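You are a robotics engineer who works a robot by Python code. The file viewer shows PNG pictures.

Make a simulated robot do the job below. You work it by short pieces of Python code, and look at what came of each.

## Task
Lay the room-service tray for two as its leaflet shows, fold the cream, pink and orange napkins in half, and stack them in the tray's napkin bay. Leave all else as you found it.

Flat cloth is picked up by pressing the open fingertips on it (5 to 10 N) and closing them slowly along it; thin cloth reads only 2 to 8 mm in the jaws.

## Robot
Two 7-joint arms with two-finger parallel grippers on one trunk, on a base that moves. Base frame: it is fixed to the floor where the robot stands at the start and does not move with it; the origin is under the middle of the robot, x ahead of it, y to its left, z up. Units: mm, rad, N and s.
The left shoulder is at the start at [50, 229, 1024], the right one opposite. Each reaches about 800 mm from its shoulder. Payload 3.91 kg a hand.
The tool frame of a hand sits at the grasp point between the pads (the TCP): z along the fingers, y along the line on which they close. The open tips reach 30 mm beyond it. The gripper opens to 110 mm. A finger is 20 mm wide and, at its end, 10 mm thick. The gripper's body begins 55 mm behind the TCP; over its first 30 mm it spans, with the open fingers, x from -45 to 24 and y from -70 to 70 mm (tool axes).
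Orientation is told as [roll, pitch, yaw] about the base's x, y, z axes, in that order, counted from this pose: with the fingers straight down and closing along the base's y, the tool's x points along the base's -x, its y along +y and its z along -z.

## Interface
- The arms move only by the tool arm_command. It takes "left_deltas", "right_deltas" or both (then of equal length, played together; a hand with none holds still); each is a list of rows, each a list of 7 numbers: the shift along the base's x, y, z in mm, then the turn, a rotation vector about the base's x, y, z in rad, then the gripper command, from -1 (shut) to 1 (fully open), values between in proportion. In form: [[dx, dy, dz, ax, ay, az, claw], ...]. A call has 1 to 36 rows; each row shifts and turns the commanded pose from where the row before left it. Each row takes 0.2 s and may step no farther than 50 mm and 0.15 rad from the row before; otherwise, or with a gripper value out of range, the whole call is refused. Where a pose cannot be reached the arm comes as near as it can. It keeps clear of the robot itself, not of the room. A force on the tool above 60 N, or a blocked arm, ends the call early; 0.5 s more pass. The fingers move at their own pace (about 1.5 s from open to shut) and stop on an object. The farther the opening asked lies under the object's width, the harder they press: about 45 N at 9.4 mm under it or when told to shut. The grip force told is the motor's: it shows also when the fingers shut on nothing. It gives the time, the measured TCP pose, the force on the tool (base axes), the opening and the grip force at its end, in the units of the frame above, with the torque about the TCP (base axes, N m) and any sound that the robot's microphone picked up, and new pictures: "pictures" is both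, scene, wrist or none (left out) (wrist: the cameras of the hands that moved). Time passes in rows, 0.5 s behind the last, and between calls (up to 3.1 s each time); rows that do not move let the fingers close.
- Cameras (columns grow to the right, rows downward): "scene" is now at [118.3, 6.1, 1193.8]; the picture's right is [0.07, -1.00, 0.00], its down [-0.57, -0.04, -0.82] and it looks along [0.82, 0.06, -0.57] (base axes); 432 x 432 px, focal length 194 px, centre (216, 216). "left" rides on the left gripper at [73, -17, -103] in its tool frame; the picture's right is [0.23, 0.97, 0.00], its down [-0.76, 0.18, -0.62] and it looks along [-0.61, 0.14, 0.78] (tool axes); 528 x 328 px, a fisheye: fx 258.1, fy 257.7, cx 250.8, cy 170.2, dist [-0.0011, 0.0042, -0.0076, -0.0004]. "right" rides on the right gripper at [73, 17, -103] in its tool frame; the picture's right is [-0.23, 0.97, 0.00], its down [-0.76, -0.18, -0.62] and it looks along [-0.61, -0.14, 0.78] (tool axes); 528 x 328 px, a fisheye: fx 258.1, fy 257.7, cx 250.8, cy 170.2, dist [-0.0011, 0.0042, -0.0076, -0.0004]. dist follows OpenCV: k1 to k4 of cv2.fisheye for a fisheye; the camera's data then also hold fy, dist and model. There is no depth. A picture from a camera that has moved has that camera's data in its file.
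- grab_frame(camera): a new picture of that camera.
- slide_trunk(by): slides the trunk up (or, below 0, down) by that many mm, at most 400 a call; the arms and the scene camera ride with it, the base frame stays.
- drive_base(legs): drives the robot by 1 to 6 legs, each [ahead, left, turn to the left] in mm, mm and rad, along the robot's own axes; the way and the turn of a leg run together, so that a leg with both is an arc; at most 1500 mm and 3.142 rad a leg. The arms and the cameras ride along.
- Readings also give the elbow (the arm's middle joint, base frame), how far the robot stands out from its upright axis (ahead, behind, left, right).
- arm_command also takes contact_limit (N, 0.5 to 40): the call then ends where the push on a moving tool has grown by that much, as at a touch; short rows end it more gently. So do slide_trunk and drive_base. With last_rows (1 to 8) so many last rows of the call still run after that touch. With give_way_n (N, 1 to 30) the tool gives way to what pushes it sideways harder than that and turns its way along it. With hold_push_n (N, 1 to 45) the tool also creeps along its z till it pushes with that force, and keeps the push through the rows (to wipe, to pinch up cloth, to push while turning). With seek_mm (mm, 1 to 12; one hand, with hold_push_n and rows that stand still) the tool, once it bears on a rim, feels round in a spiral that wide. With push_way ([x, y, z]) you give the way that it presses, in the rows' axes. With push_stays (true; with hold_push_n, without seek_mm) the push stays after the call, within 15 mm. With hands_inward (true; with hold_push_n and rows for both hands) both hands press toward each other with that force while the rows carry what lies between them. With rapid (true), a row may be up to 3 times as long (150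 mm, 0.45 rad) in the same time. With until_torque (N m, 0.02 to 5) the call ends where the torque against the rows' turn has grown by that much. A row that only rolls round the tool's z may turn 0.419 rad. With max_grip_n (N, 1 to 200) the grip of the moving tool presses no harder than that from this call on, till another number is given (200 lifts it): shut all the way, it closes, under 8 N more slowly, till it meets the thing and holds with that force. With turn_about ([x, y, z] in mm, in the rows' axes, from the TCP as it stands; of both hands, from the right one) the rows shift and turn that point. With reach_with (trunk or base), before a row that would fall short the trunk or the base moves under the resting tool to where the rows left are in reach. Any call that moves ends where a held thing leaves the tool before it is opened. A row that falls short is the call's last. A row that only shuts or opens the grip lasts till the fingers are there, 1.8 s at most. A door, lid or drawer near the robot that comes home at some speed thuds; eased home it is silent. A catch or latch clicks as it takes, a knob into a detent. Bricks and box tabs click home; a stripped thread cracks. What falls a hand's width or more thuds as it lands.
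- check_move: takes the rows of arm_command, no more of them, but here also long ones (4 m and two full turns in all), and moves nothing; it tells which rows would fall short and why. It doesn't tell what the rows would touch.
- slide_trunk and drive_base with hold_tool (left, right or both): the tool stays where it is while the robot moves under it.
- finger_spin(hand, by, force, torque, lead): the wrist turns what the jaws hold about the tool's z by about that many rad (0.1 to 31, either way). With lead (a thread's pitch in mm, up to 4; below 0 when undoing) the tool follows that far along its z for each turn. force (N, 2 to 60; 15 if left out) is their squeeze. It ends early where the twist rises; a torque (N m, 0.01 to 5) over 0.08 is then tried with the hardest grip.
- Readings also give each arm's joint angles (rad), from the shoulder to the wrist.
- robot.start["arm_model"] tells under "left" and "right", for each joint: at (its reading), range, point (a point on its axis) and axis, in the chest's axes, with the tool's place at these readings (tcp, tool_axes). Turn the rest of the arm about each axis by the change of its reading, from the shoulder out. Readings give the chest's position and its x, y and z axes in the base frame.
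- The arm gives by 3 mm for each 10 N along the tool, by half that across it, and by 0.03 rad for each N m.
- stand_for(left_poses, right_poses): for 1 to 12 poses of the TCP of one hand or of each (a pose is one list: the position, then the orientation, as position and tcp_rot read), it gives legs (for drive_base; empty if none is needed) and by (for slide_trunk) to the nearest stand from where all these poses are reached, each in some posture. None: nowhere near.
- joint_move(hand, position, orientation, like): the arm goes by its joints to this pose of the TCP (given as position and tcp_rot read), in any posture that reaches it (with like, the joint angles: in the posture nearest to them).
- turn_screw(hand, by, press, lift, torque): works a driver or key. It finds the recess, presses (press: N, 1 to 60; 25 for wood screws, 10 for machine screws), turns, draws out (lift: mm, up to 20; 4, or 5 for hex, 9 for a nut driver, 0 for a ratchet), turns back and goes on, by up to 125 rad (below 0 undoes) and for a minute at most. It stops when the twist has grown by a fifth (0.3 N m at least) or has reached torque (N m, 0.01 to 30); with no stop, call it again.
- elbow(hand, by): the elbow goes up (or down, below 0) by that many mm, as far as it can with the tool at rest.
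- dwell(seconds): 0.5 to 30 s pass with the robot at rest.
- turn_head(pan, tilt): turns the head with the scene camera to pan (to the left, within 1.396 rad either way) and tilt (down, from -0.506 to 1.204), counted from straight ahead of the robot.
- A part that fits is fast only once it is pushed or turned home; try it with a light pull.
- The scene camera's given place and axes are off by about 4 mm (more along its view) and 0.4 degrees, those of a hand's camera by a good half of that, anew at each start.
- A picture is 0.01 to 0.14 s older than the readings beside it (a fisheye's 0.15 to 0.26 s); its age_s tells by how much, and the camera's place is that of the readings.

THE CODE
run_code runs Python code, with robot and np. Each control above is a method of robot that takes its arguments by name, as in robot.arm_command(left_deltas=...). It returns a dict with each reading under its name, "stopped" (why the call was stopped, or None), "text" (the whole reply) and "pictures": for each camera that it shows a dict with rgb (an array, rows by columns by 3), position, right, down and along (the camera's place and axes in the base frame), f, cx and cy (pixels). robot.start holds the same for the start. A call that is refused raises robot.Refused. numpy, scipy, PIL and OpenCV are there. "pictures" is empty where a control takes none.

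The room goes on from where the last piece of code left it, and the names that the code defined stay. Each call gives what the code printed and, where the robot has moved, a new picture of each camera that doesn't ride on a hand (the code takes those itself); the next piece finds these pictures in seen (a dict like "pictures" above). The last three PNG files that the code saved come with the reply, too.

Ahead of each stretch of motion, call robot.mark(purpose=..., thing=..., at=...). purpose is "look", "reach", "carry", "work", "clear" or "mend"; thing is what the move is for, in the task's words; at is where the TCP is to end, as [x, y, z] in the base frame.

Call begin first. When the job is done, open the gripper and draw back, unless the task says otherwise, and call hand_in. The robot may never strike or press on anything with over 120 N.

Request:
begin()

```text
The code runs in /workdir/runs/start0.
time_s: 0.0
left_position: [424.7, 234.5, 980.2]
left_tcp_rot: [-0.009, 0.005, 0.003]
left_contact_force: [0.0, 0.0, 0.0]
left_wrist_torque: [0.0, 0.0, 0.0]
left_grip_width: 110.1
left_grasp_force: 0.0
left_joint angles: [2.101, 0.904, -1.775, 1.833, 1.948, -1.693, 0.923]
left_elbow: [231.1, 461.1, 1124.8]
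right_position: [382.8, -167.7, 968.7]
right_tcp_rot: [0.002, 0.005, -0.008]
right_contact_force: [0.0, 0.0, 0.0]
right_wrist_torque: [0.0, 0.0, 0.0]
right_grip_width: 110.1
right_grasp_force: 0.2
right_joint angles: [1.946, 0.806, -1.56, 1.993, -1.211, 1.717, -1.916]
right_elbow: [263.0, -439.0, 1108.0]
trunk travel left (down, up): [-244.0, 259.0]
robot x, y, heading: [-2.5, -2.7, -0.002]
stands out: [470.0, 300.0, 520.0, 500.0]
chest position: [-0.2, -0.1, 1024.2]
chest axes: [[1.0, 0.0, 0.0], [0.0, 1.0, 0.0], [0.0, 0.0, 1.0]]
head pan, tilt: [0.068, 0.607]
at 0 s; pictures: scene
```

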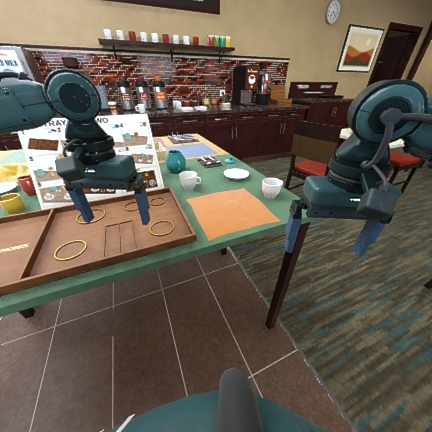

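```python
from PIL import Image
import cv2, json
print({k:(v if k!='pictures' else list(v.keys())) for k,v in robot.start.items() if k!='text'})
def save(p,name,scale=1):
    im=Image.fromarray(p['rgb'] if isinstance(p,dict) else p)
    if scale!=1: im=im.resize((int(im.width*scale),int(im.height*scale)),Image.LANCZOS)
    im.save(name)
fr={}
for c in ['scene','left','right']:
    r=robot.grab_frame(camera=c)
    fr[c]=r['pictures'][c]
    print({k:v for k,v in fr[c].items() if k!='rgb'})
save(fr['scene'],'s.png',3); save(fr['left'],'l.png',2); save(fr['right'],'r.png',2)
```

```text
{'stopped': None, 'time_s': 0.0, 'left_position': [424.7, 234.5, 980.2], 'left_tcp_rot': [-0.009, 0.005, 0.003], 'left_contact_force': [0.0, 0.0, 0.0], 'left_wrist_torque': [0.0, 0.0, 0.0], 'left_grip_width': 110.1, 'left_grasp_force': 0.0, 'left_joint angles': [2.101, 0.904, -1.775, 1.833, 1.948, -1.693, 0.923], 'left_elbow': [231.1, 461.1, 1124.8], 'right_position': [382.8, -167.7, 968.7], 'right_tcp_rot': [0.002, 0.005, -0.008], 'right_contact_force': [0.0, 0.0, 0.0], 'right_wrist_torque': [0.0, 0.0, 0.0], 'right_grip_width': 110.1, 'right_grasp_force': 0.2, 'right_joint angles': [1.946, 0.806, -1.56, 1.993, -1.211, 1.717, -1.916], 'right_elbow': [263.0, -439.0, 1108.0], 'trunk travel left (down, up)': [-244.0, 259.0], 'robot x, y, heading': [-2.5, -2.7, -0.002], 'stands out': [470.0, 300.0, 520.0, 500.0], 'chest position': [-0.2, -0.1, 1024.2], 'chest axes': [[1.0, 0.0, 0.0], [0.0, 1.0, 0.0], [0.0, 0.0, 1.0]], 'head pan, tilt': [0.068, 0.607], 'pictures': ['scene', 'right', 'left'], 'arm_model': {'left': {'at': [2.10103, 0.90443, -1.77517, 1.83277, 1.94831, -1.69314, 0.9231], 'range': [[-1.15192, 2.96706], [-0.40143, 2.56563], [-2.56563, 2.56563], [0.03491, 2.51327], [-2.86234, 2.86234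], [-2.00713, 2.00713], [-3.00197, 3.00197]], 'point': [[50.0, 164.6, 0.0], [50.0, 229.0, 0.0], [99.6, 302.1, 29.1], [230.6, 460.6, 101.2], [302.7, 397.0, 120.4], [425.6, 236.2, 146.1], [425.4, 235.7, 91.1]], 'axis': [[0.0, -1.0, 0.0], [-0.5057, 0.0, 0.8627], [-0.5332, -0.7861, -0.3126], [0.3575, 0.1255, -0.9254], [-0.6025, 0.7882, -0.1259], [-0.7951, -0.6064, 0.0089], [0.0047, 0.0085, 1.0]], 'slides': [False, False, False, False, False, False, False], 'tcp': [424.8, 234.6, -43.9], 'tool_axes': [[-1.0, -0.0039, 0.0047], [-0.0039, 1.0, -0.0085], [-0.0047, -0.0085, -1.0]]}, 'right': {'at': [1.94604, 0.80582, -1.5605, 1.99299, -1.21091, 1.71758, -1.91655], 'range': [[-1.15192, 2.96706], [-0.40143, 2.56563], [-2.56563, 2.56563], [0.03491, 2.51327], [-2.86234, 2.86234], [-2.00713, 2.00713], [-3.00197, 3.00197]], 'point': [[50.0, -164.6, 0.0], [50.0, -229.0, 0.0], [109.9, -296.1, 23.6], [263.1, -438.8, 84.2], [313.4, -357.2, 105.0], [383.7, -168.1, 134.8], [383.5, -168.0, 79.8]], 'axis': [[0.0, -1.0, 0.0], [0.3665, 0.0, -0.9304], [0.6444, -0.7214, 0.2538], [-0.3733, -0.0071, 0.9277], [0.3447, 0.9273, 0.1458], [-0.9376, 0.3478, 0.005], [-0.0048, 0.0013, -1.0]], 'slides': [False, False, False, False, False, False, False], 'tcp': [382.8, -167.8, -55.2], 'tool_axes': [[-0.9999, 0.0095, 0.0048], [0.0095, 1.0, 0.0012], [-0.0048, 0.0013, -1.0]]}}}
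{'position': array([ 118.3,    6.1, 1193.8]), 'right': array([ 0.0686, -0.9976,  0.    ]), 'down': array([-0.5697, -0.0392, -0.8209]), 'along': array([ 0.819 ,  0.0563, -0.5711]), 'f': 194.5, 'cx': 216.0, 'cy': 216.0, 'age_s': 0.09}
{'position': array([ 353. ,  218.9, 1082.6]), 'right': array([-0.2314,  0.9728, -0.0089]), 'down': array([0.7642, 0.1874, 0.6172]), 'along': array([ 0.6021,  0.136 , -0.7868]), 'f': 258.1, 'cx': 250.8, 'cy': 170.2, 'fy': 257.7, 'dist': array([-0.0011,  0.0042, -0.0076, -0.0004]), 'model': 'fisheye', 'age_s': 0.212}
{'position': array([ 310. , -151.3, 1071.7]), 'right': array([ 0.2361,  0.9717, -0.002 ]), 'down': array([ 0.7634, -0.1842,  0.6191]), 'along': array([ 0.6012, -0.1477, -0.7854]), 'f': 258.1, 'cx': 250.8, 'cy': 170.2, 'fy': 257.7, 'dist': array([-0.0011,  0.0042, -0.0076, -0.0004]), 'model': 'fisheye', 'age_s': 0.219}
at 0 s; pictures: s.png, l.png, r.png
```

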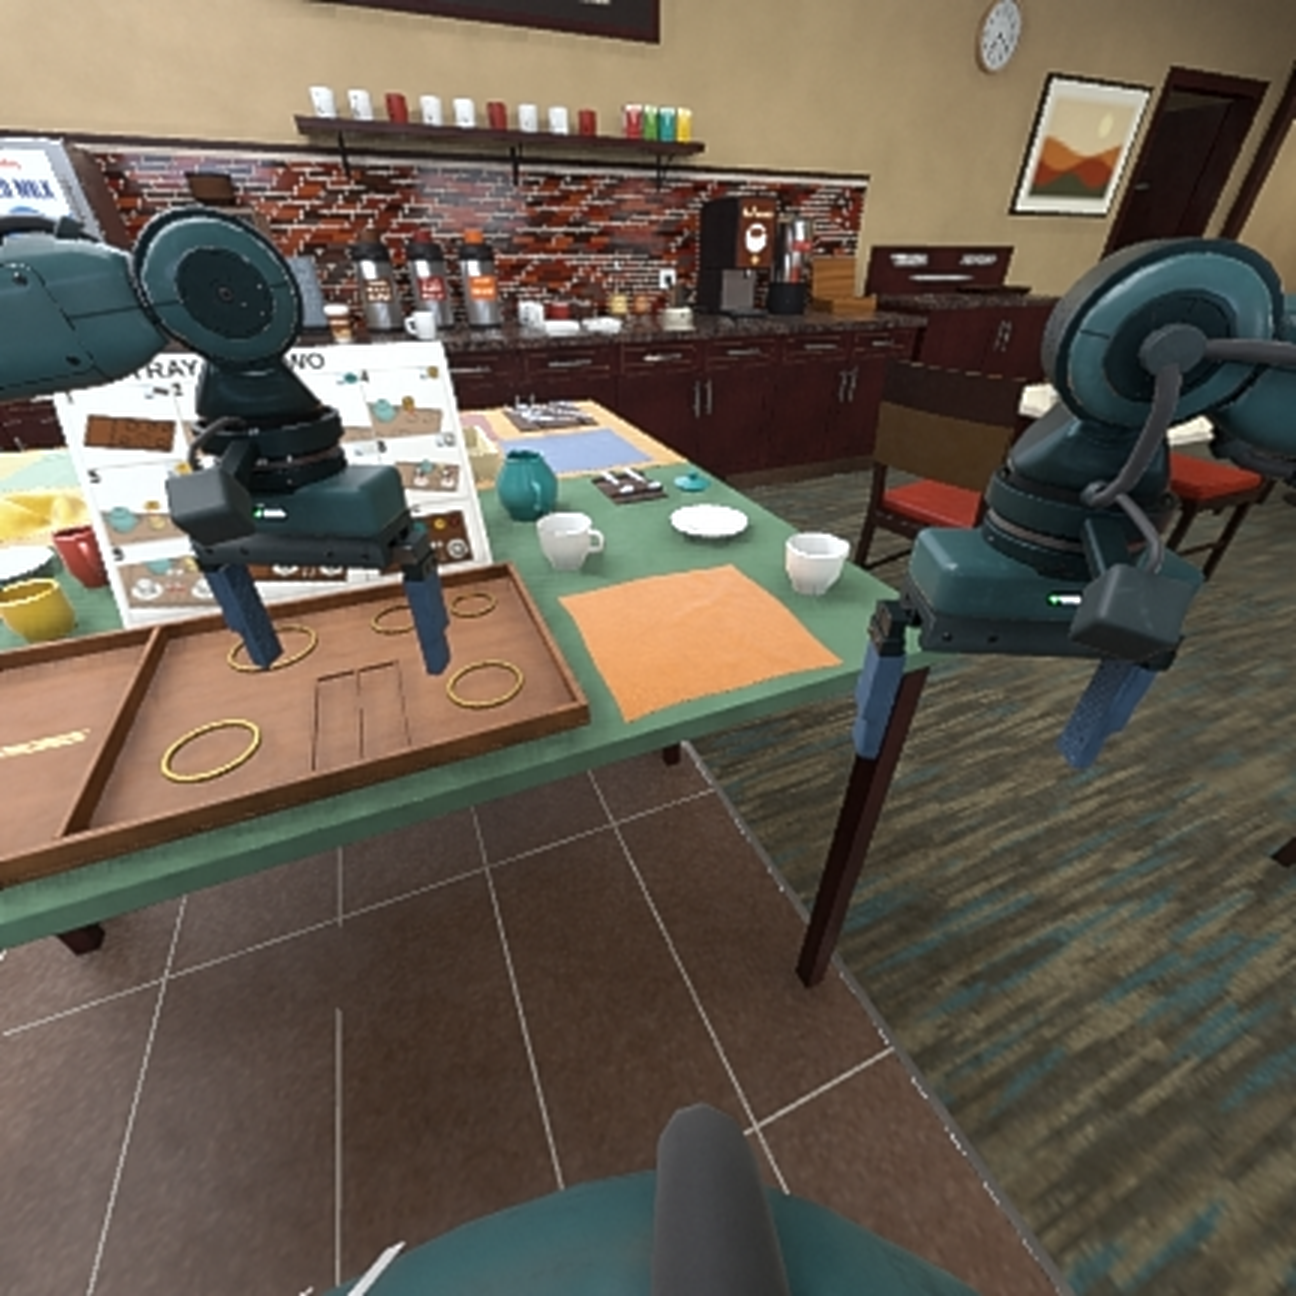

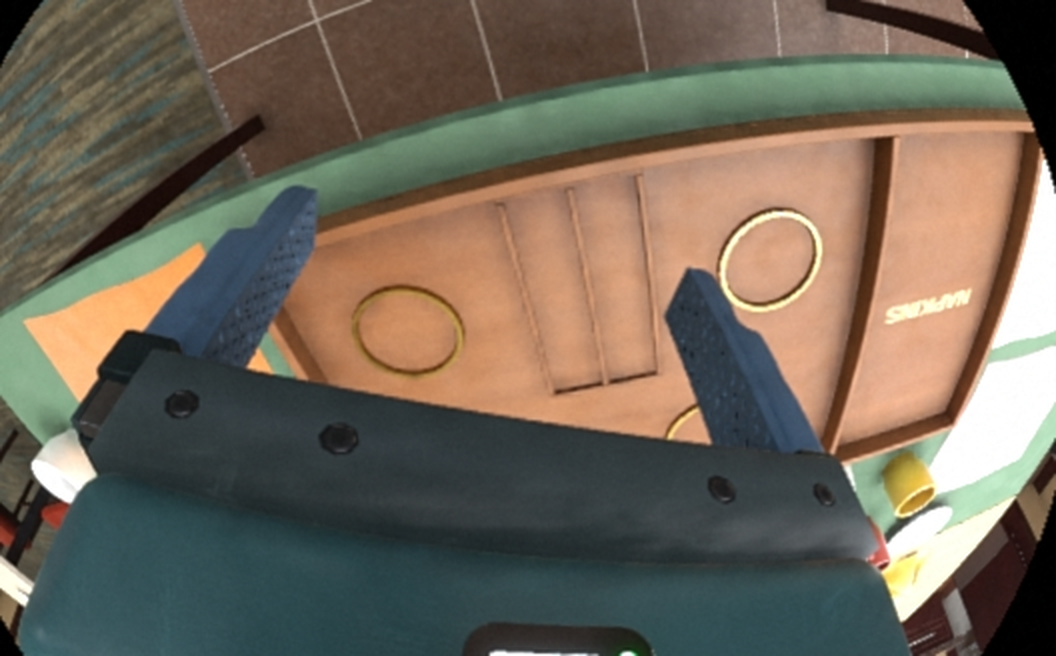

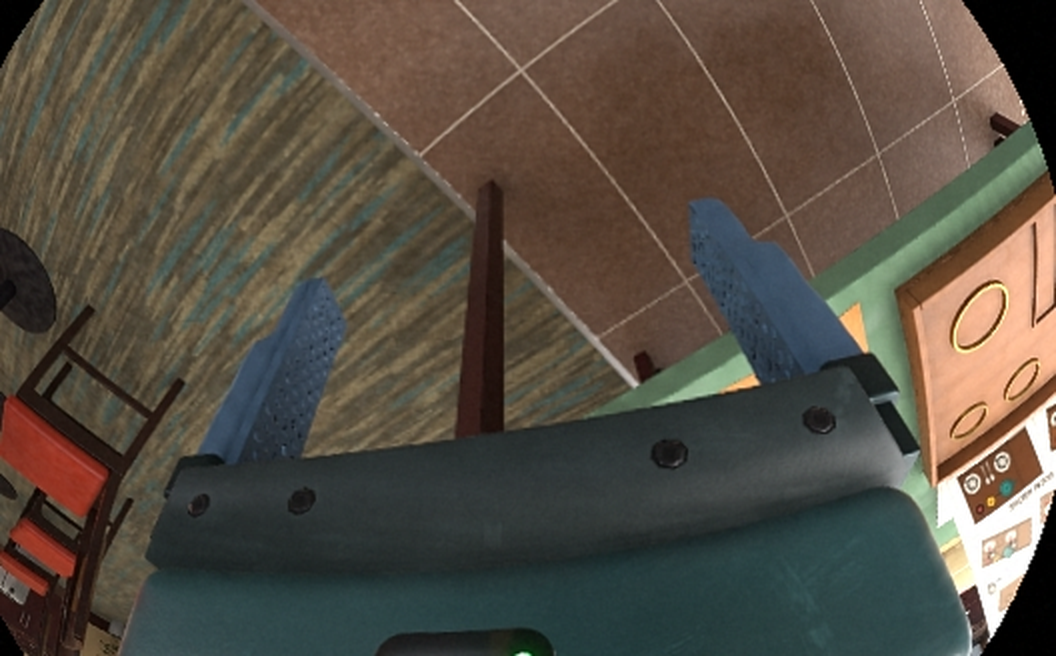

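```python
from scipy.spatial.transform import Rotation as Rot
def ray(p,u,v):
    if p.get('model')=='fisheye':
        K=np.array([[p['f'],0,p['cx']],[0,p['fy'],p['cy']],[0,0,1.]])
        xd=(u-p['cx'])/p['f']; yd=(v-p['cy'])/p['fy']
        td=np.hypot(xd,yd); k=p['dist']; t=td
        for _ in range(20):
            f=t*(1+k[0]*t**2+k[1]*t**4+k[2]*t**6+k[3]*t**8)-td
            df=1+3*k[0]*t**2+5*k[1]*t**4+7*k[2]*t**6+9*k[3]*t**8
            t-=f/df
        s=np.sin(t)/td if td>1e-9 else 1
        d=np.array(p['right'])*xd*s+np.array(p['down'])*yd*s+np.array(p['along'])*np.cos(t)
    else:
        d=np.array(p['right'])*(u-p['cx'])/p['f']+np.array(p['down'])*(v-p['cy'])/p['f']+np.array(p['along'])
    return d/np.linalg.norm(d)
def onz(p,u,v,z):
    d=ray(p,u,v); o=np.array(p['position'],float)
    return o+d*(z-o[2])/d[2]
def proj(p,P):
    P=np.asarray(P,float); q=P-np.array(p['position'],float)
    x=q@np.array(p['right']); y=q@np.array(p['down']); z=q@np.array(p['along'])
    if p.get('model')=='fisheye':
        r=np.hypot(x,y); t=np.arctan2(r,z); k=p['dist']
        td=t*(1+k[0]*t**2+k[1]*t**4+k[2]*t**6+k[3]*t**8)
        s=td/np.maximum(r,1e-9)
        return np.stack([p['cx']+p['f']*x*s,p['cy']+p['fy']*y*s],-1)
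    return np.stack([p['cx']+p['f']*x/z,p['cy']+p['f']*y/z],-1)
def tri(obs):
    A=np.zeros((3,3)); b=np.zeros(3)
    for p,u,v in obs:
        d=ray(p,u,v); M=np.eye(3)-np.outer(d,d); A+=M; b+=M@np.array(p['position'],float)
    X=np.linalg.solve(A,b)
    return X,[np.round(proj(p,X)-[u,v],1) for p,u,v in obs]
S0=fr['scene']; L0=fr['left']; R0=fr['right']
robot.mark(purpose='look',thing='the table with the tray and leaflet',at=[424.7,234.5,980.2])
r=robot.turn_head(pan=0.75,tilt=0.55)
S1=r['pictures']['scene']; print(r['text'])
save(S1,'s.png',3)
```

```text
time_s: 1.4
left_position: [424.7, 234.5, 980.2]
left_tcp_rot: [-0.009, 0.005, 0.003]
left_contact_force: [0.0, 0.1, 0.1]
left_wrist_torque: [-0.02, 0.0, 0.0]
left_grip_width: 110.1
left_grasp_force: 0.1
left_joint angles: [2.101, 0.904, -1.775, 1.833, 1.948, -1.693, 0.923]
left_elbow: [231.1, 461.1, 1124.8]
right_position: [382.8, -167.7, 968.7]
right_tcp_rot: [0.002, 0.005, -0.008]
right_contact_force: [0.1, 0.0, -0.1]
right_wrist_torque: [0.0, 0.01, 0.0]
right_grip_width: 110.1
right_grasp_force: 0.1
right_joint angles: [1.946, 0.806, -1.56, 1.993, -1.211, 1.717, -1.916]
right_elbow: [263.0, -439.0, 1108.0]
trunk travel left (down, up): [-244.0, 259.0]
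robot x, y, heading: [-2.5, -2.7, -0.002]
stands out: [470.0, 300.0, 520.0, 500.0]
chest position: [-0.2, -0.1, 1024.2]
chest axes: [[1.0, 0.0, 0.0], [0.0, 1.0, 0.0], [0.0, 0.0, 1.0]]
head pan, tilt: [0.749, 0.548]
at 1 s; pictures: scene, s.png
```

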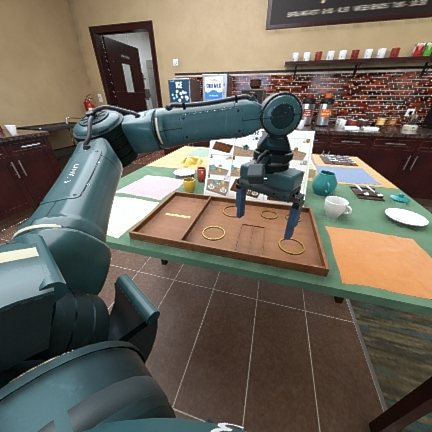

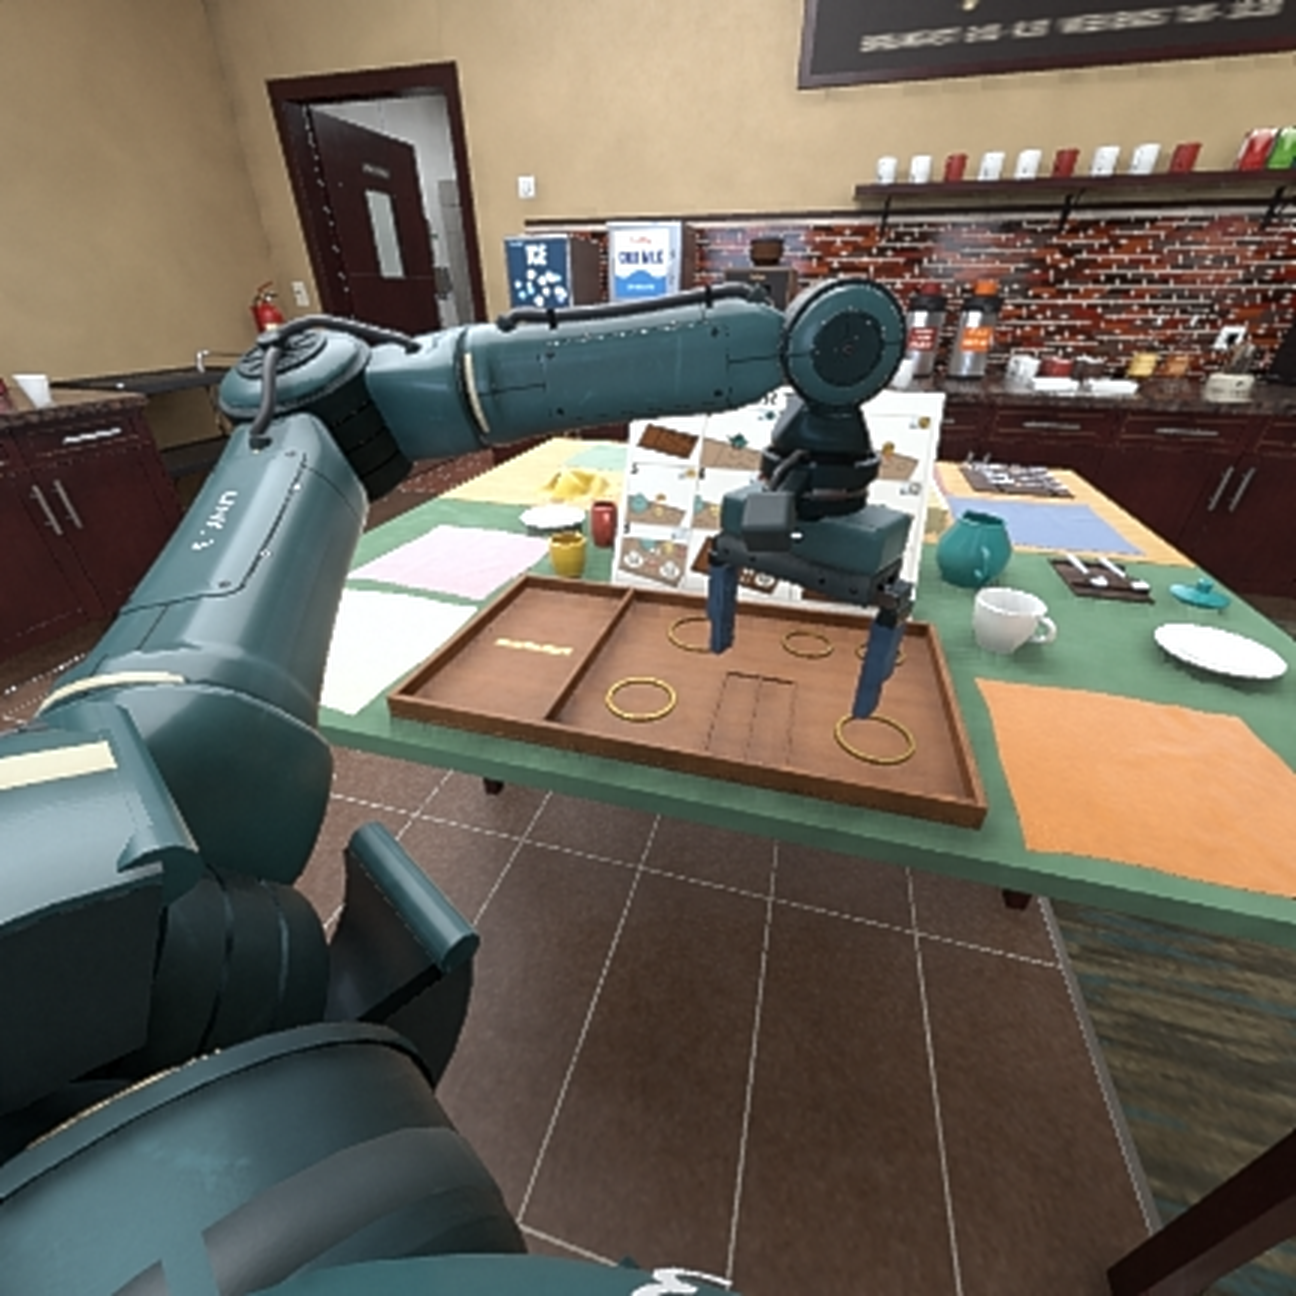

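```python
np.set_printoptions(suppress=True,precision=1,linewidth=160)
def h(u,s): return (u+0.5)/s-0.5
def o(p,u,v,s): return (p,h(u,s),h(v,s))
print(S1['position'])
print(tri([o(L0,770,259,2),o(S0,211,749,3),o(S1,641,698,3)]))
print(tri([o(L0,408,330,2),o(S0,485,683,3),o(S1,874,738,3),o(R0,980,317,2)]))
print(tri([o(S0,588,708,3),o(S1,986,809,3),o(R0,896,288,2)]))
for z in [820]:
  for n,(p,u,v) in dict(trayNL=o(S1,389,697,3),trayNR=o(S1,986,809,3),trayFL=o(S1,525,574,3),trayFR=o(S1,932,621,3),edge1=o(S1,330,731,3),edge2=o(S1,1290,922,3),corner=o(S0,930,640,3),edge3=o(S0,0,920,3),edge4=o(S0,850,670,3)).items():
    print(n,onz(p,u,v,z))
```

```text
[  95.8   61.9 1199.1]
(array([438.7, 389.9, 851.7]), [array([0.4, 0.3]), array([-0.4,  0.4]), array([ 0.5, -0. ])])
(array([568.6, 202.2, 823.4]), [array([-2.1,  6.7]), array([0.5, 1.8]), array([-0.5,  1. ]), array([ 1.7, -0.8])])
(array([532. ,  90.1, 828. ]), [array([0.8, 1.9]), array([-0.9,  3.2]), array([4.5, 8.4])])
trayNL [281.6 624.8 820. ]
trayNR [554.3  92.6 820. ]
trayFL [583.1 782.6 820. ]
trayFR [864.1 253.9 820. ]
edge1 [213.3 612.7 820. ]
edge2 [587.7 -98.3 820. ]
corner [ 694.5 -277.4  820. ]
edge3 [306.  456.6 820. ]
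edge4 [ 629.9 -173.6  820. ]
at 1 s; pictures: none, as the robot has not moved
```

```python
for z in [820,835,850]:
    print(z)
    print(' ringL',[onz(*a,z)[:2] for a in [o(L0,770,259,2),o(S0,211,749,3),o(S1,641,698,3)]])
    print(' ringR',[onz(*a,z)[:2] for a in [o(L0,408,330,2),o(S0,485,683,3),o(S1,874,738,3),o(R0,980,317,2)]])
    print(' corner',[onz(*a,z)[:2] for a in [o(S0,588,708,3),o(S1,986,809,3),o(R0,896,288,2)]])
def crop(p,x0,y0,x1,y1,s,name,grid=0):
    a=p['rgb'] if isinstance(p,dict) else p
    im=Image.fromarray(a).crop((x0,y0,x1,y1)).resize((int((x1-x0)*s),int((y1-y0)*s)),Image.BICUBIC)
    if grid:
        from PIL import ImageDraw
        d=ImageDraw.Draw(im)
        for x in range((x0//grid+1)*grid,x1,grid):
            X=(x+0.5-x0)*s; d.line([(X,0),(X,8)],fill=(255,0,0)); d.text((X+2,8),str(x),fill=(255,0,0))
        for y in range((y0//grid+1)*grid,y1,grid):
            Y=(y+0.5-y0)*s; d.line([(0,Y),(8,Y)],fill=(255,0,0)); d.text((10,Y-4),str(y),fill=(255,0,0))
        for x in range((x0//grid+1)*grid,x1,grid):
            for y in range((y0//grid+1)*grid,y1,grid):
                X=(x+0.5-x0)*s;Y=(y+0.5-y0)*s; d.ellipse([X-1,Y-1,X+1,Y+1],fill=(255,0,0))
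    im.save(name)
crop(S0,0,100,320,320,4,'a.png',20)
crop(S1,100,120,432,320,4,'b.png',20)
```

```text
820
 ringL [array([450.2, 412.5]), array([470.1, 425.4]), array([468.8, 420.9])]
 ringR [array([559.7, 203.3]), array([581.2, 208.1]), array([578.4, 204.4]), array([572.8, 202.2])]
 corner [array([549.3,  95.6]), array([554.3,  92.6]), array([521.7,  84. ])]
835
 ringL [array([444.7, 401.4]), array([456. , 408.6]), array([454. , 406.7])]
 ringR [array([547.9, 204.2]), array([562.7, 200. ]), array([559.3, 198.7]), array([557.1, 181.1])]
 corner [array([532.,  92.]), array([536.2,  91.4]), array([509.1,  70. ])]
850
 ringL [array([439.1, 390.3]), array([441.9, 391.7]), array([439.3, 392.5])]
 ringR [array([536.1, 205.1]), array([544.1, 191.9]), array([540.2, 193.1]), array([541.4, 160.1])]
 corner [array([514.7,  88.4]), array([518. ,  90.1]), array([496.5,  56. ])]
at 1 s; pictures: a.png, b.png
```

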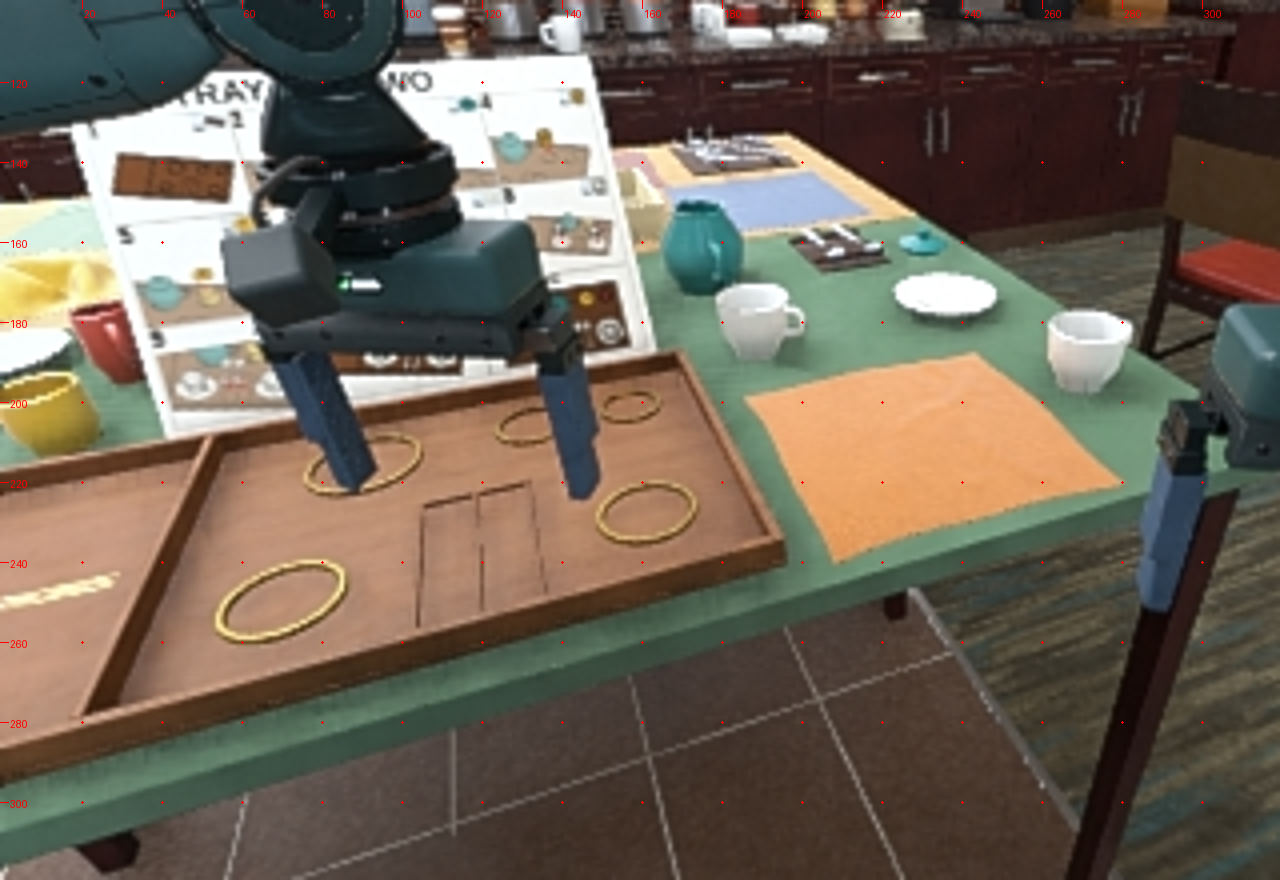

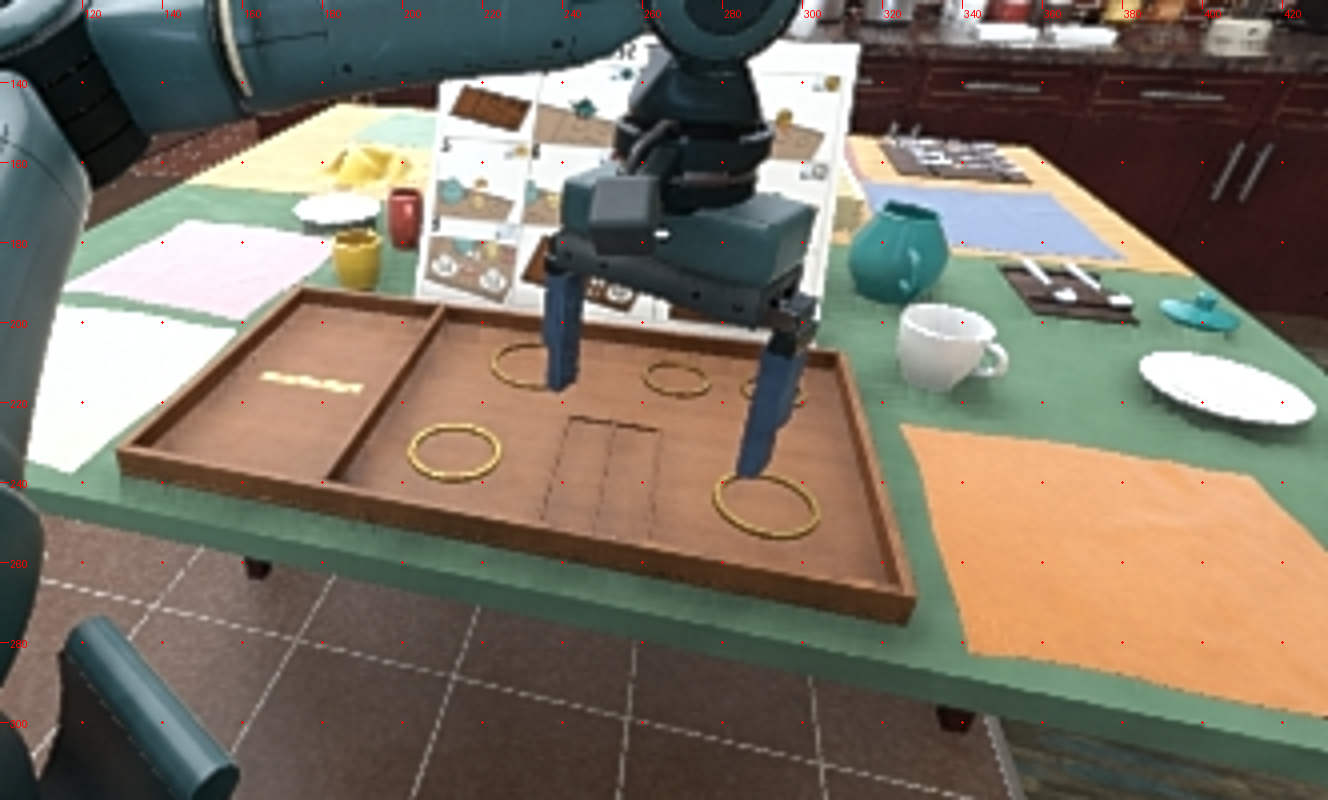

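```python
TH=0.478
def tf(P,th=TH): 
    return np.array([P[0]*np.cos(th)+P[1]*np.sin(th),-P[0]*np.sin(th)+P[1]*np.cos(th),P[2]])
z=820
items=dict(trayNL=(S1,129,232,z+20),trayNR=(S1,328,269,z+20),trayFL=(S1,175,191,z+20),trayFR=(S1,310,207,z+20),
 edge1=(S1,110,243,z),edge2=(S1,430,307,z),corner=(S0,309,213,z),farR=(S0,229,153,z),
 cupA=(S0,188,187,z),cupB=(S0,270,195,z),saucerR=(S0,236,176,z),lid=(S0,230,161,z),pot=(S0,175,170,z),mat=(S0,209,161,z),
 or1=(S0,186,199,z),or2=(S0,243,188,z),or3=(S0,279,220,z),or4=(S0,208,239,z),
 yel=(S1,188,190,z),red=(S1,201,180,z),saucerL=(S1,184,174,z),pk1=(S1,115,192,z),pk2=(S1,146,174,z),pk3=(S1,182,179,z),pk4=(S1,160,199,z),cr1=(S1,158,202,z),cr2=(S1,117,237,z),
 leafL=(S1,203,196,z+10),leafR=(S1,303,206,z+10))
for n,(p,u,v,zz) in items.items(): print(n,tf(onz(p,u,v,zz)))
print('leg', tf(onz(S0,270,327,0)), tf(onz(S1,163,262,0)), tf(onz(S1,338,301,0)))
for s,rr in [('left',robot.start)]:
    for sgn in (1,-1):
        for hand in ['left','right']:
            P=np.array(robot.start[hand+'_position'])+[0,sgn*60,-30]
            print(hand,sgn,proj(S0,P),proj(S1,P))
```

```text
trayNL [514.8 404.4 840. ]
trayNR [ 513.5 -162.5  840. ]
trayFL [837.8 403.3 840. ]
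trayFR [ 840.2 -160.8  840. ]
edge1 [472.8 446.1 820. ]
edge2 [ 476.8 -358.3  820. ]
corner [ 490.  -563.7  820. ]
farR [1205.5 -614.4  820. ]
cupA [ 848.  -239.4  820. ]
cupB [ 649.5 -518.5  820. ]
saucerR [ 869.7 -483.7  820. ]
lid [1070.1 -553.   820. ]
pot [1060.7 -234.6  820. ]
mat [1117.5 -443.8  820. ]
or1 [ 751.8 -202.6  820. ]
or2 [ 746.  -450.8  820. ]
or3 [ 497.8 -442.7  820. ]
or4 [ 503.7 -195.7  820. ]
yel [905.5 370.3 820. ]
red [1046.8  354.   820. ]
saucerL [1110.8  480.4  820. ]
pk1 [792.4 691.  820. ]
pk2 [1051.8  692.1  820. ]
pk3 [1033.3  458.4  820. ]
pk4 [783.  450.8 820. ]
cr1 [755.2 444.6 820. ]
cr2 [503.8 446.  820. ]
leafL [842.2 272.7 830. ]
leafR [ 861.8 -139.9  830. ]
leg [ 502.5 -567.8    0. ] [1158.8  770.7    0. ] [1147.1 -574.6    0. ]
left 1 [ 88.3 222.8] [238.2 217.8]
right 1 [288.  250.5] [503.2 371.4]
left -1 [144.5 225.2] [284.7 238.8]
right -1 [356.  253.8] [756.2 501.7]
at 1 s; pictures: none, as the robot has not moved
```

```python
def itf(P,th=TH):
    return np.array([P[0]*np.cos(th)-P[1]*np.sin(th),P[0]*np.sin(th)+P[1]*np.cos(th),P[2]])
ST={}
def upd(r):
    global ST
    for k,v in r.items():
        if k not in('pictures','text'): ST[k]=v
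    return r
upd(r)
def leg_to(x,y,hd,frm=None):
    X,Y,H=ST['robot x, y, heading'] if frm is None else frm
    d=np.array([x-X,y-Y]); t=(hd-H+np.pi)%(2*np.pi)-np.pi
    a=H+t/2; k=1 if abs(t)<1e-6 else (t/2)/np.sin(t/2)
    return [float(k*(d[0]*np.cos(a)+d[1]*np.sin(a))),float(k*(-d[0]*np.sin(a)+d[1]*np.cos(a))),float(t)]
P=itf([150,30,0]); lg=leg_to(P[0],P[1],TH); print(P,lg)
robot.mark(purpose='reach',thing='the tray and its leaflet',at=[float(v) for v in itf([575,265,980])])
r=upd(robot.drive_base(legs=[lg])); print(r['text'])
S2=r['pictures']['scene']
r=upd(robot.turn_head(pan=0.0,tilt=0.5)); S3=r['pictures']['scene']
save(S3,'s.png',3)
```

```text
[119.4  95.6   0. ] [143.0045923273443, 67.47593132151042, 0.48]
time_s: 3.4
left_position: [391.8, 501.0, 979.9]
left_tcp_rot: [-0.009, 0.005, 0.477]
left_contact_force: [0.0, 0.1, 0.3]
left_wrist_torque: [-0.01, 0.01, 0.0]
left_grip_width: 110.1
left_grasp_force: 0.0
left_joint angles: [2.101, 0.904, -1.775, 1.833, 1.948, -1.693, 0.923]
left_elbow: [115.9, 613.8, 1125.0]
right_position: [537.7, 123.8, 968.8]
right_tcp_rot: [0.0, 0.005, 0.462]
right_contact_force: [-0.1, 0.0, 0.0]
right_wrist_torque: [0.01, -0.02, 0.01]
right_grip_width: 110.1
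right_grasp_force: 0.0
right_joint angles: [1.946, 0.806, -1.56, 1.993, -1.211, 1.717, -1.916]
right_elbow: [554.9, -172.0, 1108.0]
trunk travel left (down, up): [-244.0, 259.0]
robot x, y, heading: [120.4, 103.8, 0.473]
stands out: [470.0, 300.0, 520.0, 500.0]
chest position: [120.7, 98.7, 1024.1]
chest axes: [[0.8904, 0.4552, -0.0001], [-0.4552, 0.8904, -0.0002], [0.0, 0.0003, 1.0]]
head pan, tilt: [0.749, 0.548]
at 5 s; pictures: scene, s.png
```

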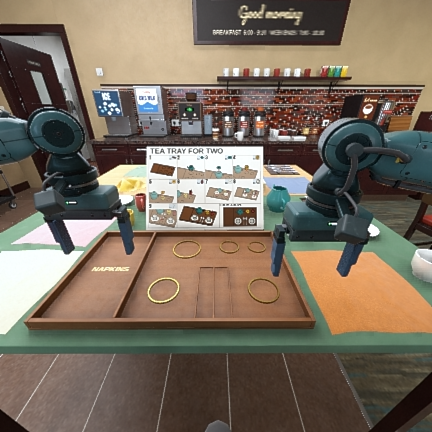

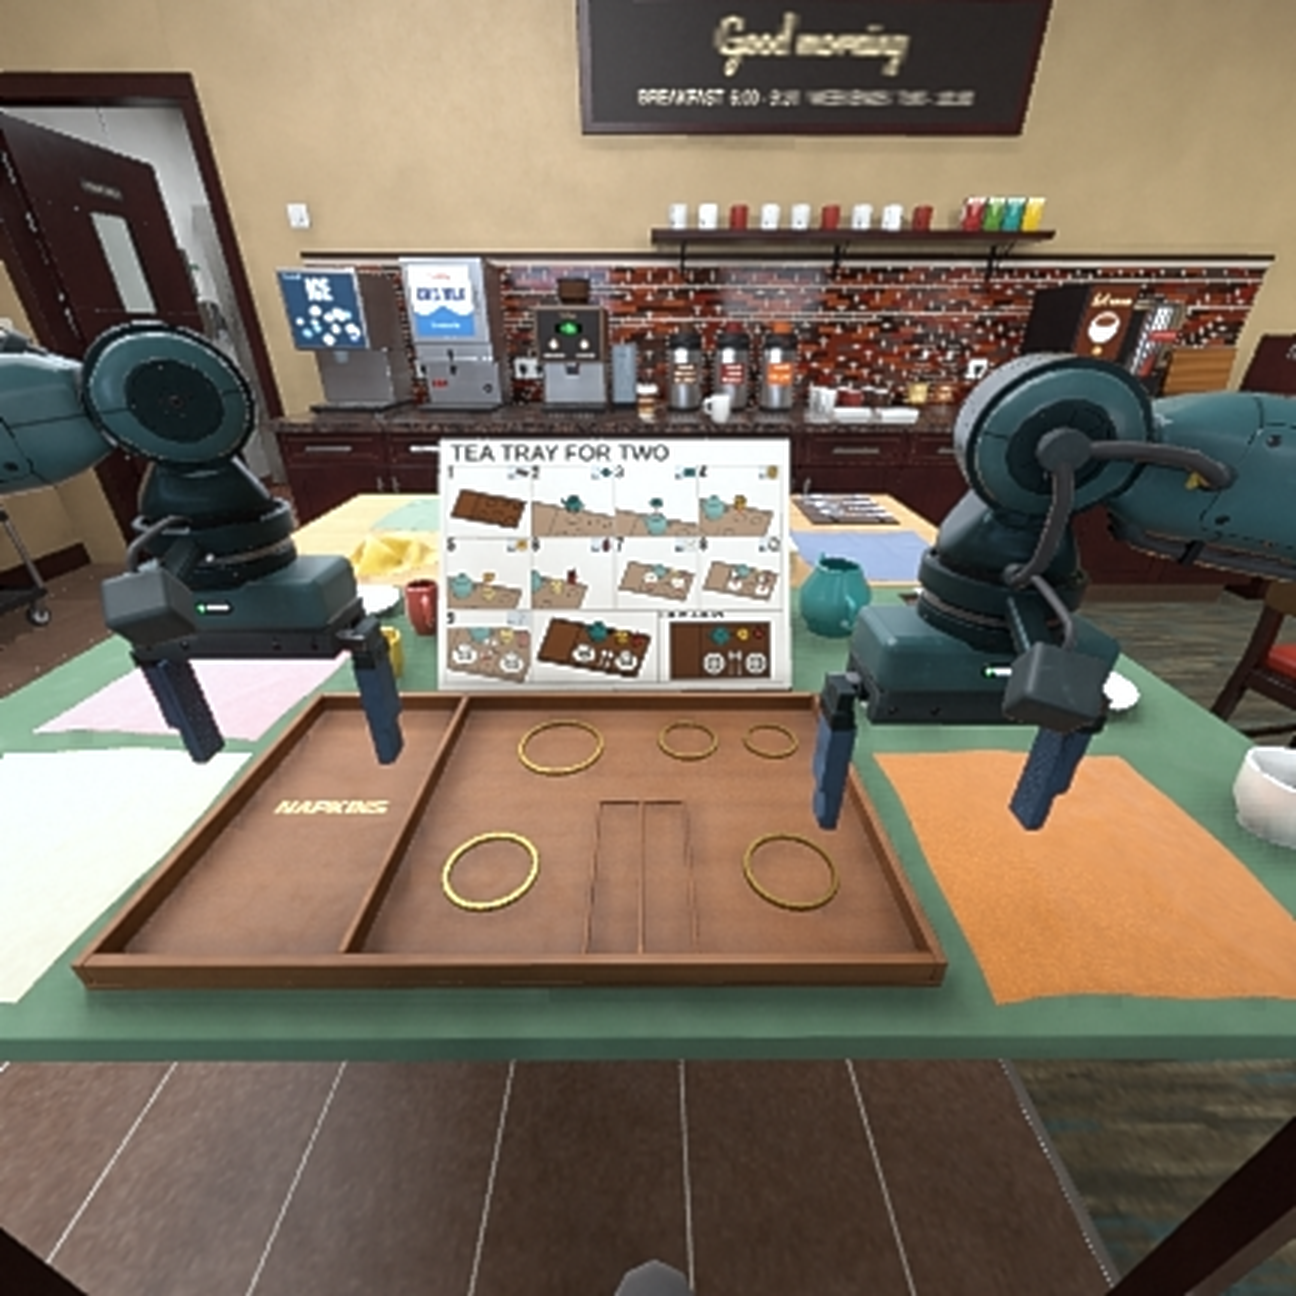

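```python
def avg(cam,n=6):
    ps=[robot.grab_frame(camera=cam)['pictures'][cam] for _ in range(n)]
    p=dict(ps[-1]); p['rgb']=np.clip(np.mean([q['rgb'].astype(float) for q in ps],0)+0.5,0,255).astype(np.uint8); return p
S3=avg('scene',10); L3=avg('left',3); R3=avg('right',3)
crop(S3,140,140,270,235,10,'a.png')
save(L3,'l.png',2); save(R3,'r.png',2)
```

```text
at 5 s; pictures: a.png, l.png, r.png
```

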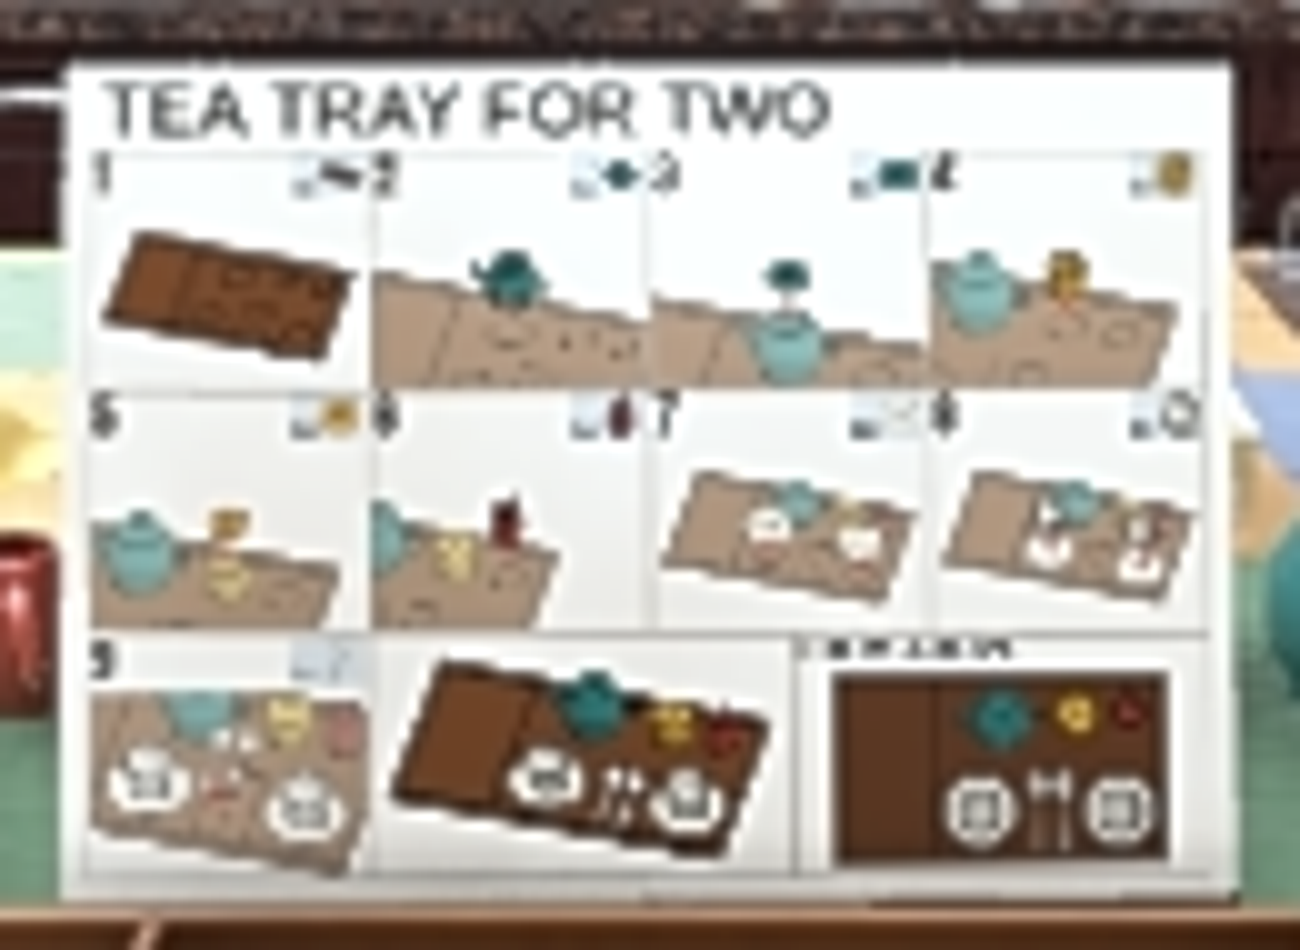

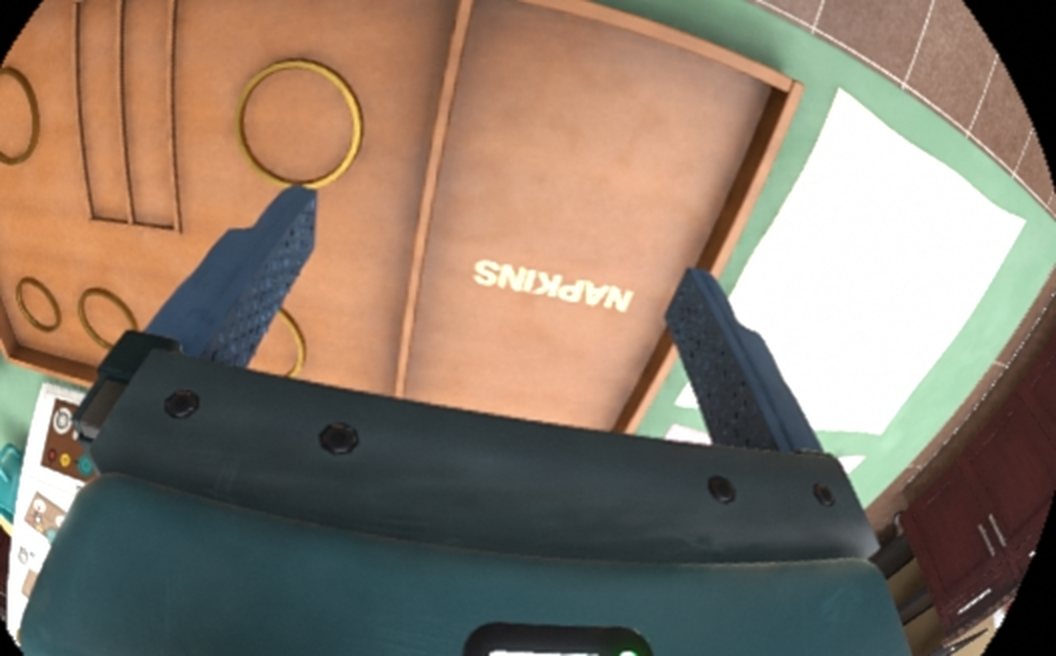

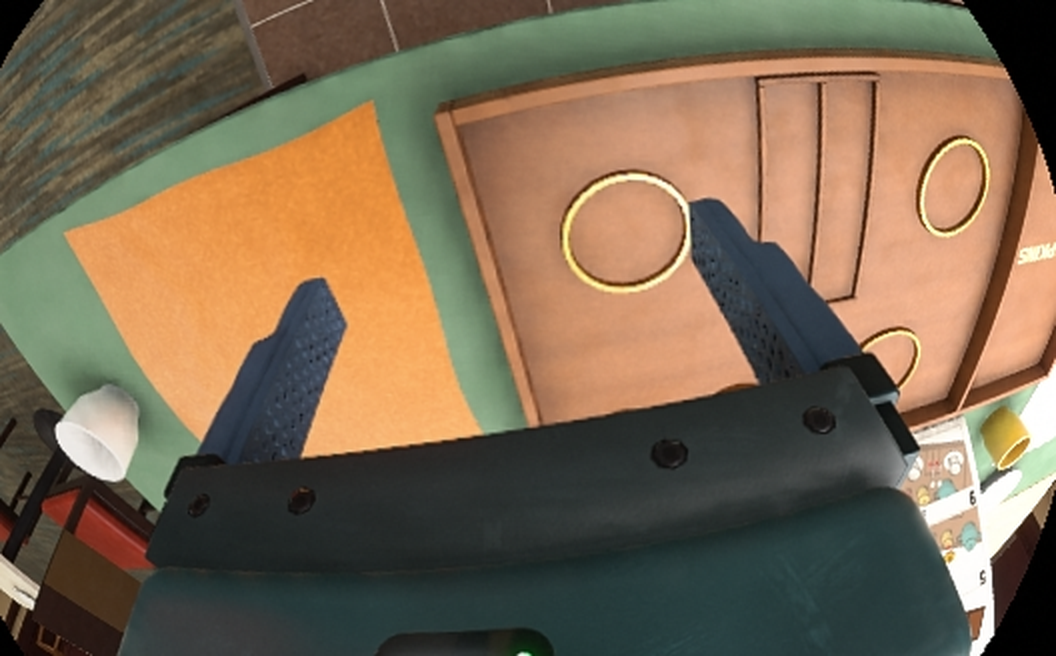

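```python
print(tri([o(S3,490,871,3),o(L3,299,123,2),o(R3,954,186,2)]))
print(tri([o(S3,790,871,3),o(R3,626,231,2)]))
print(tri([o(S3,790,871,3),o(R3,626,231,2),o(R0,980,317,2),o(L0,408,330,2)]))
print('orange near-left corner',tri([o(S3,997,1003,3),o(R3,374,100,2)]))
print('cream near-right corner',tri([o(S3,15,1001,3),o(L3,839,87,2)]))
print('tray NR',tri([o(S3,948,964,3),o(R3,436,110,2)]))
print('tray NL',tri([o(S3,73,966,3),o(L3,803,84,2)]))
def ortho(p,z,x0,x1,y0,y1,res=1.0,th=None):
    th=TH if th is None else th
    xs=np.arange(x1,x0,-res); ys=np.arange(y1,y0,-res)
    X,Y=np.meshgrid(xs,ys,indexing='ij')
    P=np.stack([X*np.cos(th)-Y*np.sin(th),X*np.sin(th)+Y*np.cos(th),np.full_like(X,z)],-1)
    uv=proj(p,P).astype(np.float32)
    if p.get('model')!='fisheye':
        bad=((P-np.array(p['position']))@np.array(p['along']))<=0; uv[bad]=-10
    return cv2.remap(p['rgb'],uv[...,0],uv[...,1],cv2.INTER_CUBIC)
def orthog(p,z,x0,x1,y0,y1,res=1.0,grid=50,name=None,marks=()):
    from PIL import ImageDraw
    a=ortho(p,z,x0,x1,y0,y1,res) if isinstance(p,dict) else p
    im=Image.fromarray(a); d=ImageDraw.Draw(im)
    for x in np.arange(np.ceil(x0/grid)*grid,x1,grid):
        V=(x1-x)/res; d.text((2,V-5),str(int(x)),fill=(255,0,0))
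        for y in np.arange(np.ceil(y0/grid)*grid,y1,grid):
            U=(y1-y)/res; d.line([(U-3,V),(U+3,V)],fill=(255,0,0)); d.line([(U,V-3),(U,V+3)],fill=(255,0,0))
    for y in np.arange(np.ceil(y0/grid)*grid,y1,grid):
        d.text(((y1-y)/res-8,2),str(int(y)),fill=(255,0,0))
    for m in marks:
        U=(y1-m[1])/res;V=(x1-m[0])/res; rr=(m[2] if len(m)>2 else 2)/res
        d.ellipse([U-rr,V-rr,U+rr,V+rr],outline=(0,0,255))
    if name: im.save(name)
    return im
```

```text
(array([456.4, 410.7, 823.8]), [array([0.6, 1.8]), array([-1.5,  5.2]), array([ 1.7, -1.6])])
(array([567.2, 199.8, 824.2]), [array([0.6, 0.8]), array([1.4, 1.5])])
(array([569.1, 201.6, 818.5]), [array([-0.2,  1.6]), array([1.2, 1. ]), array([-0.2, -2.2]), array([-2. ,  4.6])])
orange near-left corner (array([525.6,  56.2, 825.6]), [array([-0.3, -0.1]), array([-0.5, -0.1])])
cream near-right corner (array([239.8, 601.3, 837.7]), [array([ 0.6, -0. ]), array([0.7, 0. ])])
tray NR (array([519.2,  89.4, 850.8]), [array([0.2, 0.1]), array([0.4, 0.1])])
tray NL (array([264.6, 573.9, 857.9]), [array([-0.3,  0. ]), array([-0.4, -0. ])])
at 5 s; pictures: none, as the robot has not moved
```

```python
def inchest(p,cp,ca):
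    A=np.array(ca); q=dict(p); q['position']=A@(np.array(p['position'])-np.array(cp))
    for k in('right','down','along'): q[k]=A@np.array(p[k])
    return q
c0=inchest(S0,robot.start['chest position'],robot.start['chest axes']); c3=inchest(S3,ST['chest position'],ST['chest axes'])
c1=inchest(S1,robot.start['chest position'],robot.start['chest axes'])
print(c0['position'],c3['position'],c1['position'])
print(tri([o(c0,703,1104,3),o(c3,655,1260,3)]))
for z in [0,-100,-200,-400,-700]:
    print(z,onz(*o(c0,703,1104,3),z),onz(*o(c3,655,1260,3),z),onz(*o(c0,620,1172,3),z),onz(*o(c0,340,1290,3),z),onz(*o(c0,970,1290,3),z))
print(ST)
```

```text
[118.5   6.2 169.6] [121.2   0.1 179.5] [ 96.   62.  174.9]
(array([157.5,  -0.8,  45.3]), [array([0.3, 0.4]), array([-0.3, -0.4])])
0 [171.9  -3.1   0. ] [169.5  -1.2   0. ] [158.1  15.4   0. ] [136.6  68.6   0. ] [145.1 -55.5   0. ]
-100 [ 203.3   -8.6 -100. ] [ 196.4   -2.  -100. ] [ 181.4   20.8 -100. ] [ 147.2  105.3 -100. ] [ 160.8  -91.8 -100. ]
-200 [ 234.8  -14.1 -200. ] [ 223.2   -2.7 -200. ] [ 204.7   26.2 -200. ] [ 157.9  142.1 -200. ] [ 176.4 -128.2 -200. ]
-400 [ 297.7  -25.1 -400. ] [ 277.    -4.1 -400. ] [ 251.4   37.  -400. ] [ 179.2  215.6 -400. ] [ 207.8 -200.9 -400. ]
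-700 [ 392.1  -41.6 -700. ] [ 357.6   -6.3 -700. ] [ 321.4   53.3 -700. ] [ 211.1  325.9 -700. ] [ 254.8 -310.  -700. ]
{'stopped': None, 'time_s': 4.9, 'left_position': [391.9, 501.3, 980.1], 'left_tcp_rot': [-0.009, 0.005, 0.477], 'left_contact_force': [0.1, 0.0, 0.3], 'left_wrist_torque': [0.0, 0.02, 0.0], 'left_grip_width': 110.1, 'left_grasp_force': 0.1, 'left_joint angles': [2.101, 0.904, -1.775, 1.833, 1.948, -1.693, 0.923], 'left_elbow': [115.9, 613.8, 1125.0], 'right_position': [538.0, 124.0, 968.8], 'right_tcp_rot': [0.002, 0.005, 0.464], 'right_contact_force': [-0.2, -0.2, 0.1], 'right_wrist_torque': [0.02, -0.03, 0.0], 'right_grip_width': 110.1, 'right_grasp_force': 0.1, 'right_joint angles': [1.946, 0.806, -1.56, 1.993, -1.211, 1.717, -1.916], 'right_elbow': [554.9, -172.0, 1108.0], 'trunk travel left (down, up)': [-244.0, 259.0], 'robot x, y, heading': [120.7, 104.1, 0.473], 'stands out': [470.0, 300.0, 520.0, 500.0], 'chest position': [121.0, 98.8, 1024.1], 'chest axes': [[0.8902, 0.4556, 0.0], [-0.4556, 0.8902, 0.0], [0.0, 0.0, 1.0]], 'head pan, tilt': [0.0, 0.499]}
at 5 s; pictures: none, as the robot has not moved
```

```python
ZT=820
orthog(S0,ZT,450,1400,-700,500,1.0,100,'a.png')
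orthog(S1,ZT,450,1400,-500,850,1.0,100,'b.png')
orthog(S3,ZT,450,1400,-650,850,1.1,100,'c.png')
```

```text
at 5 s; pictures: a.png, b.png, c.png
```

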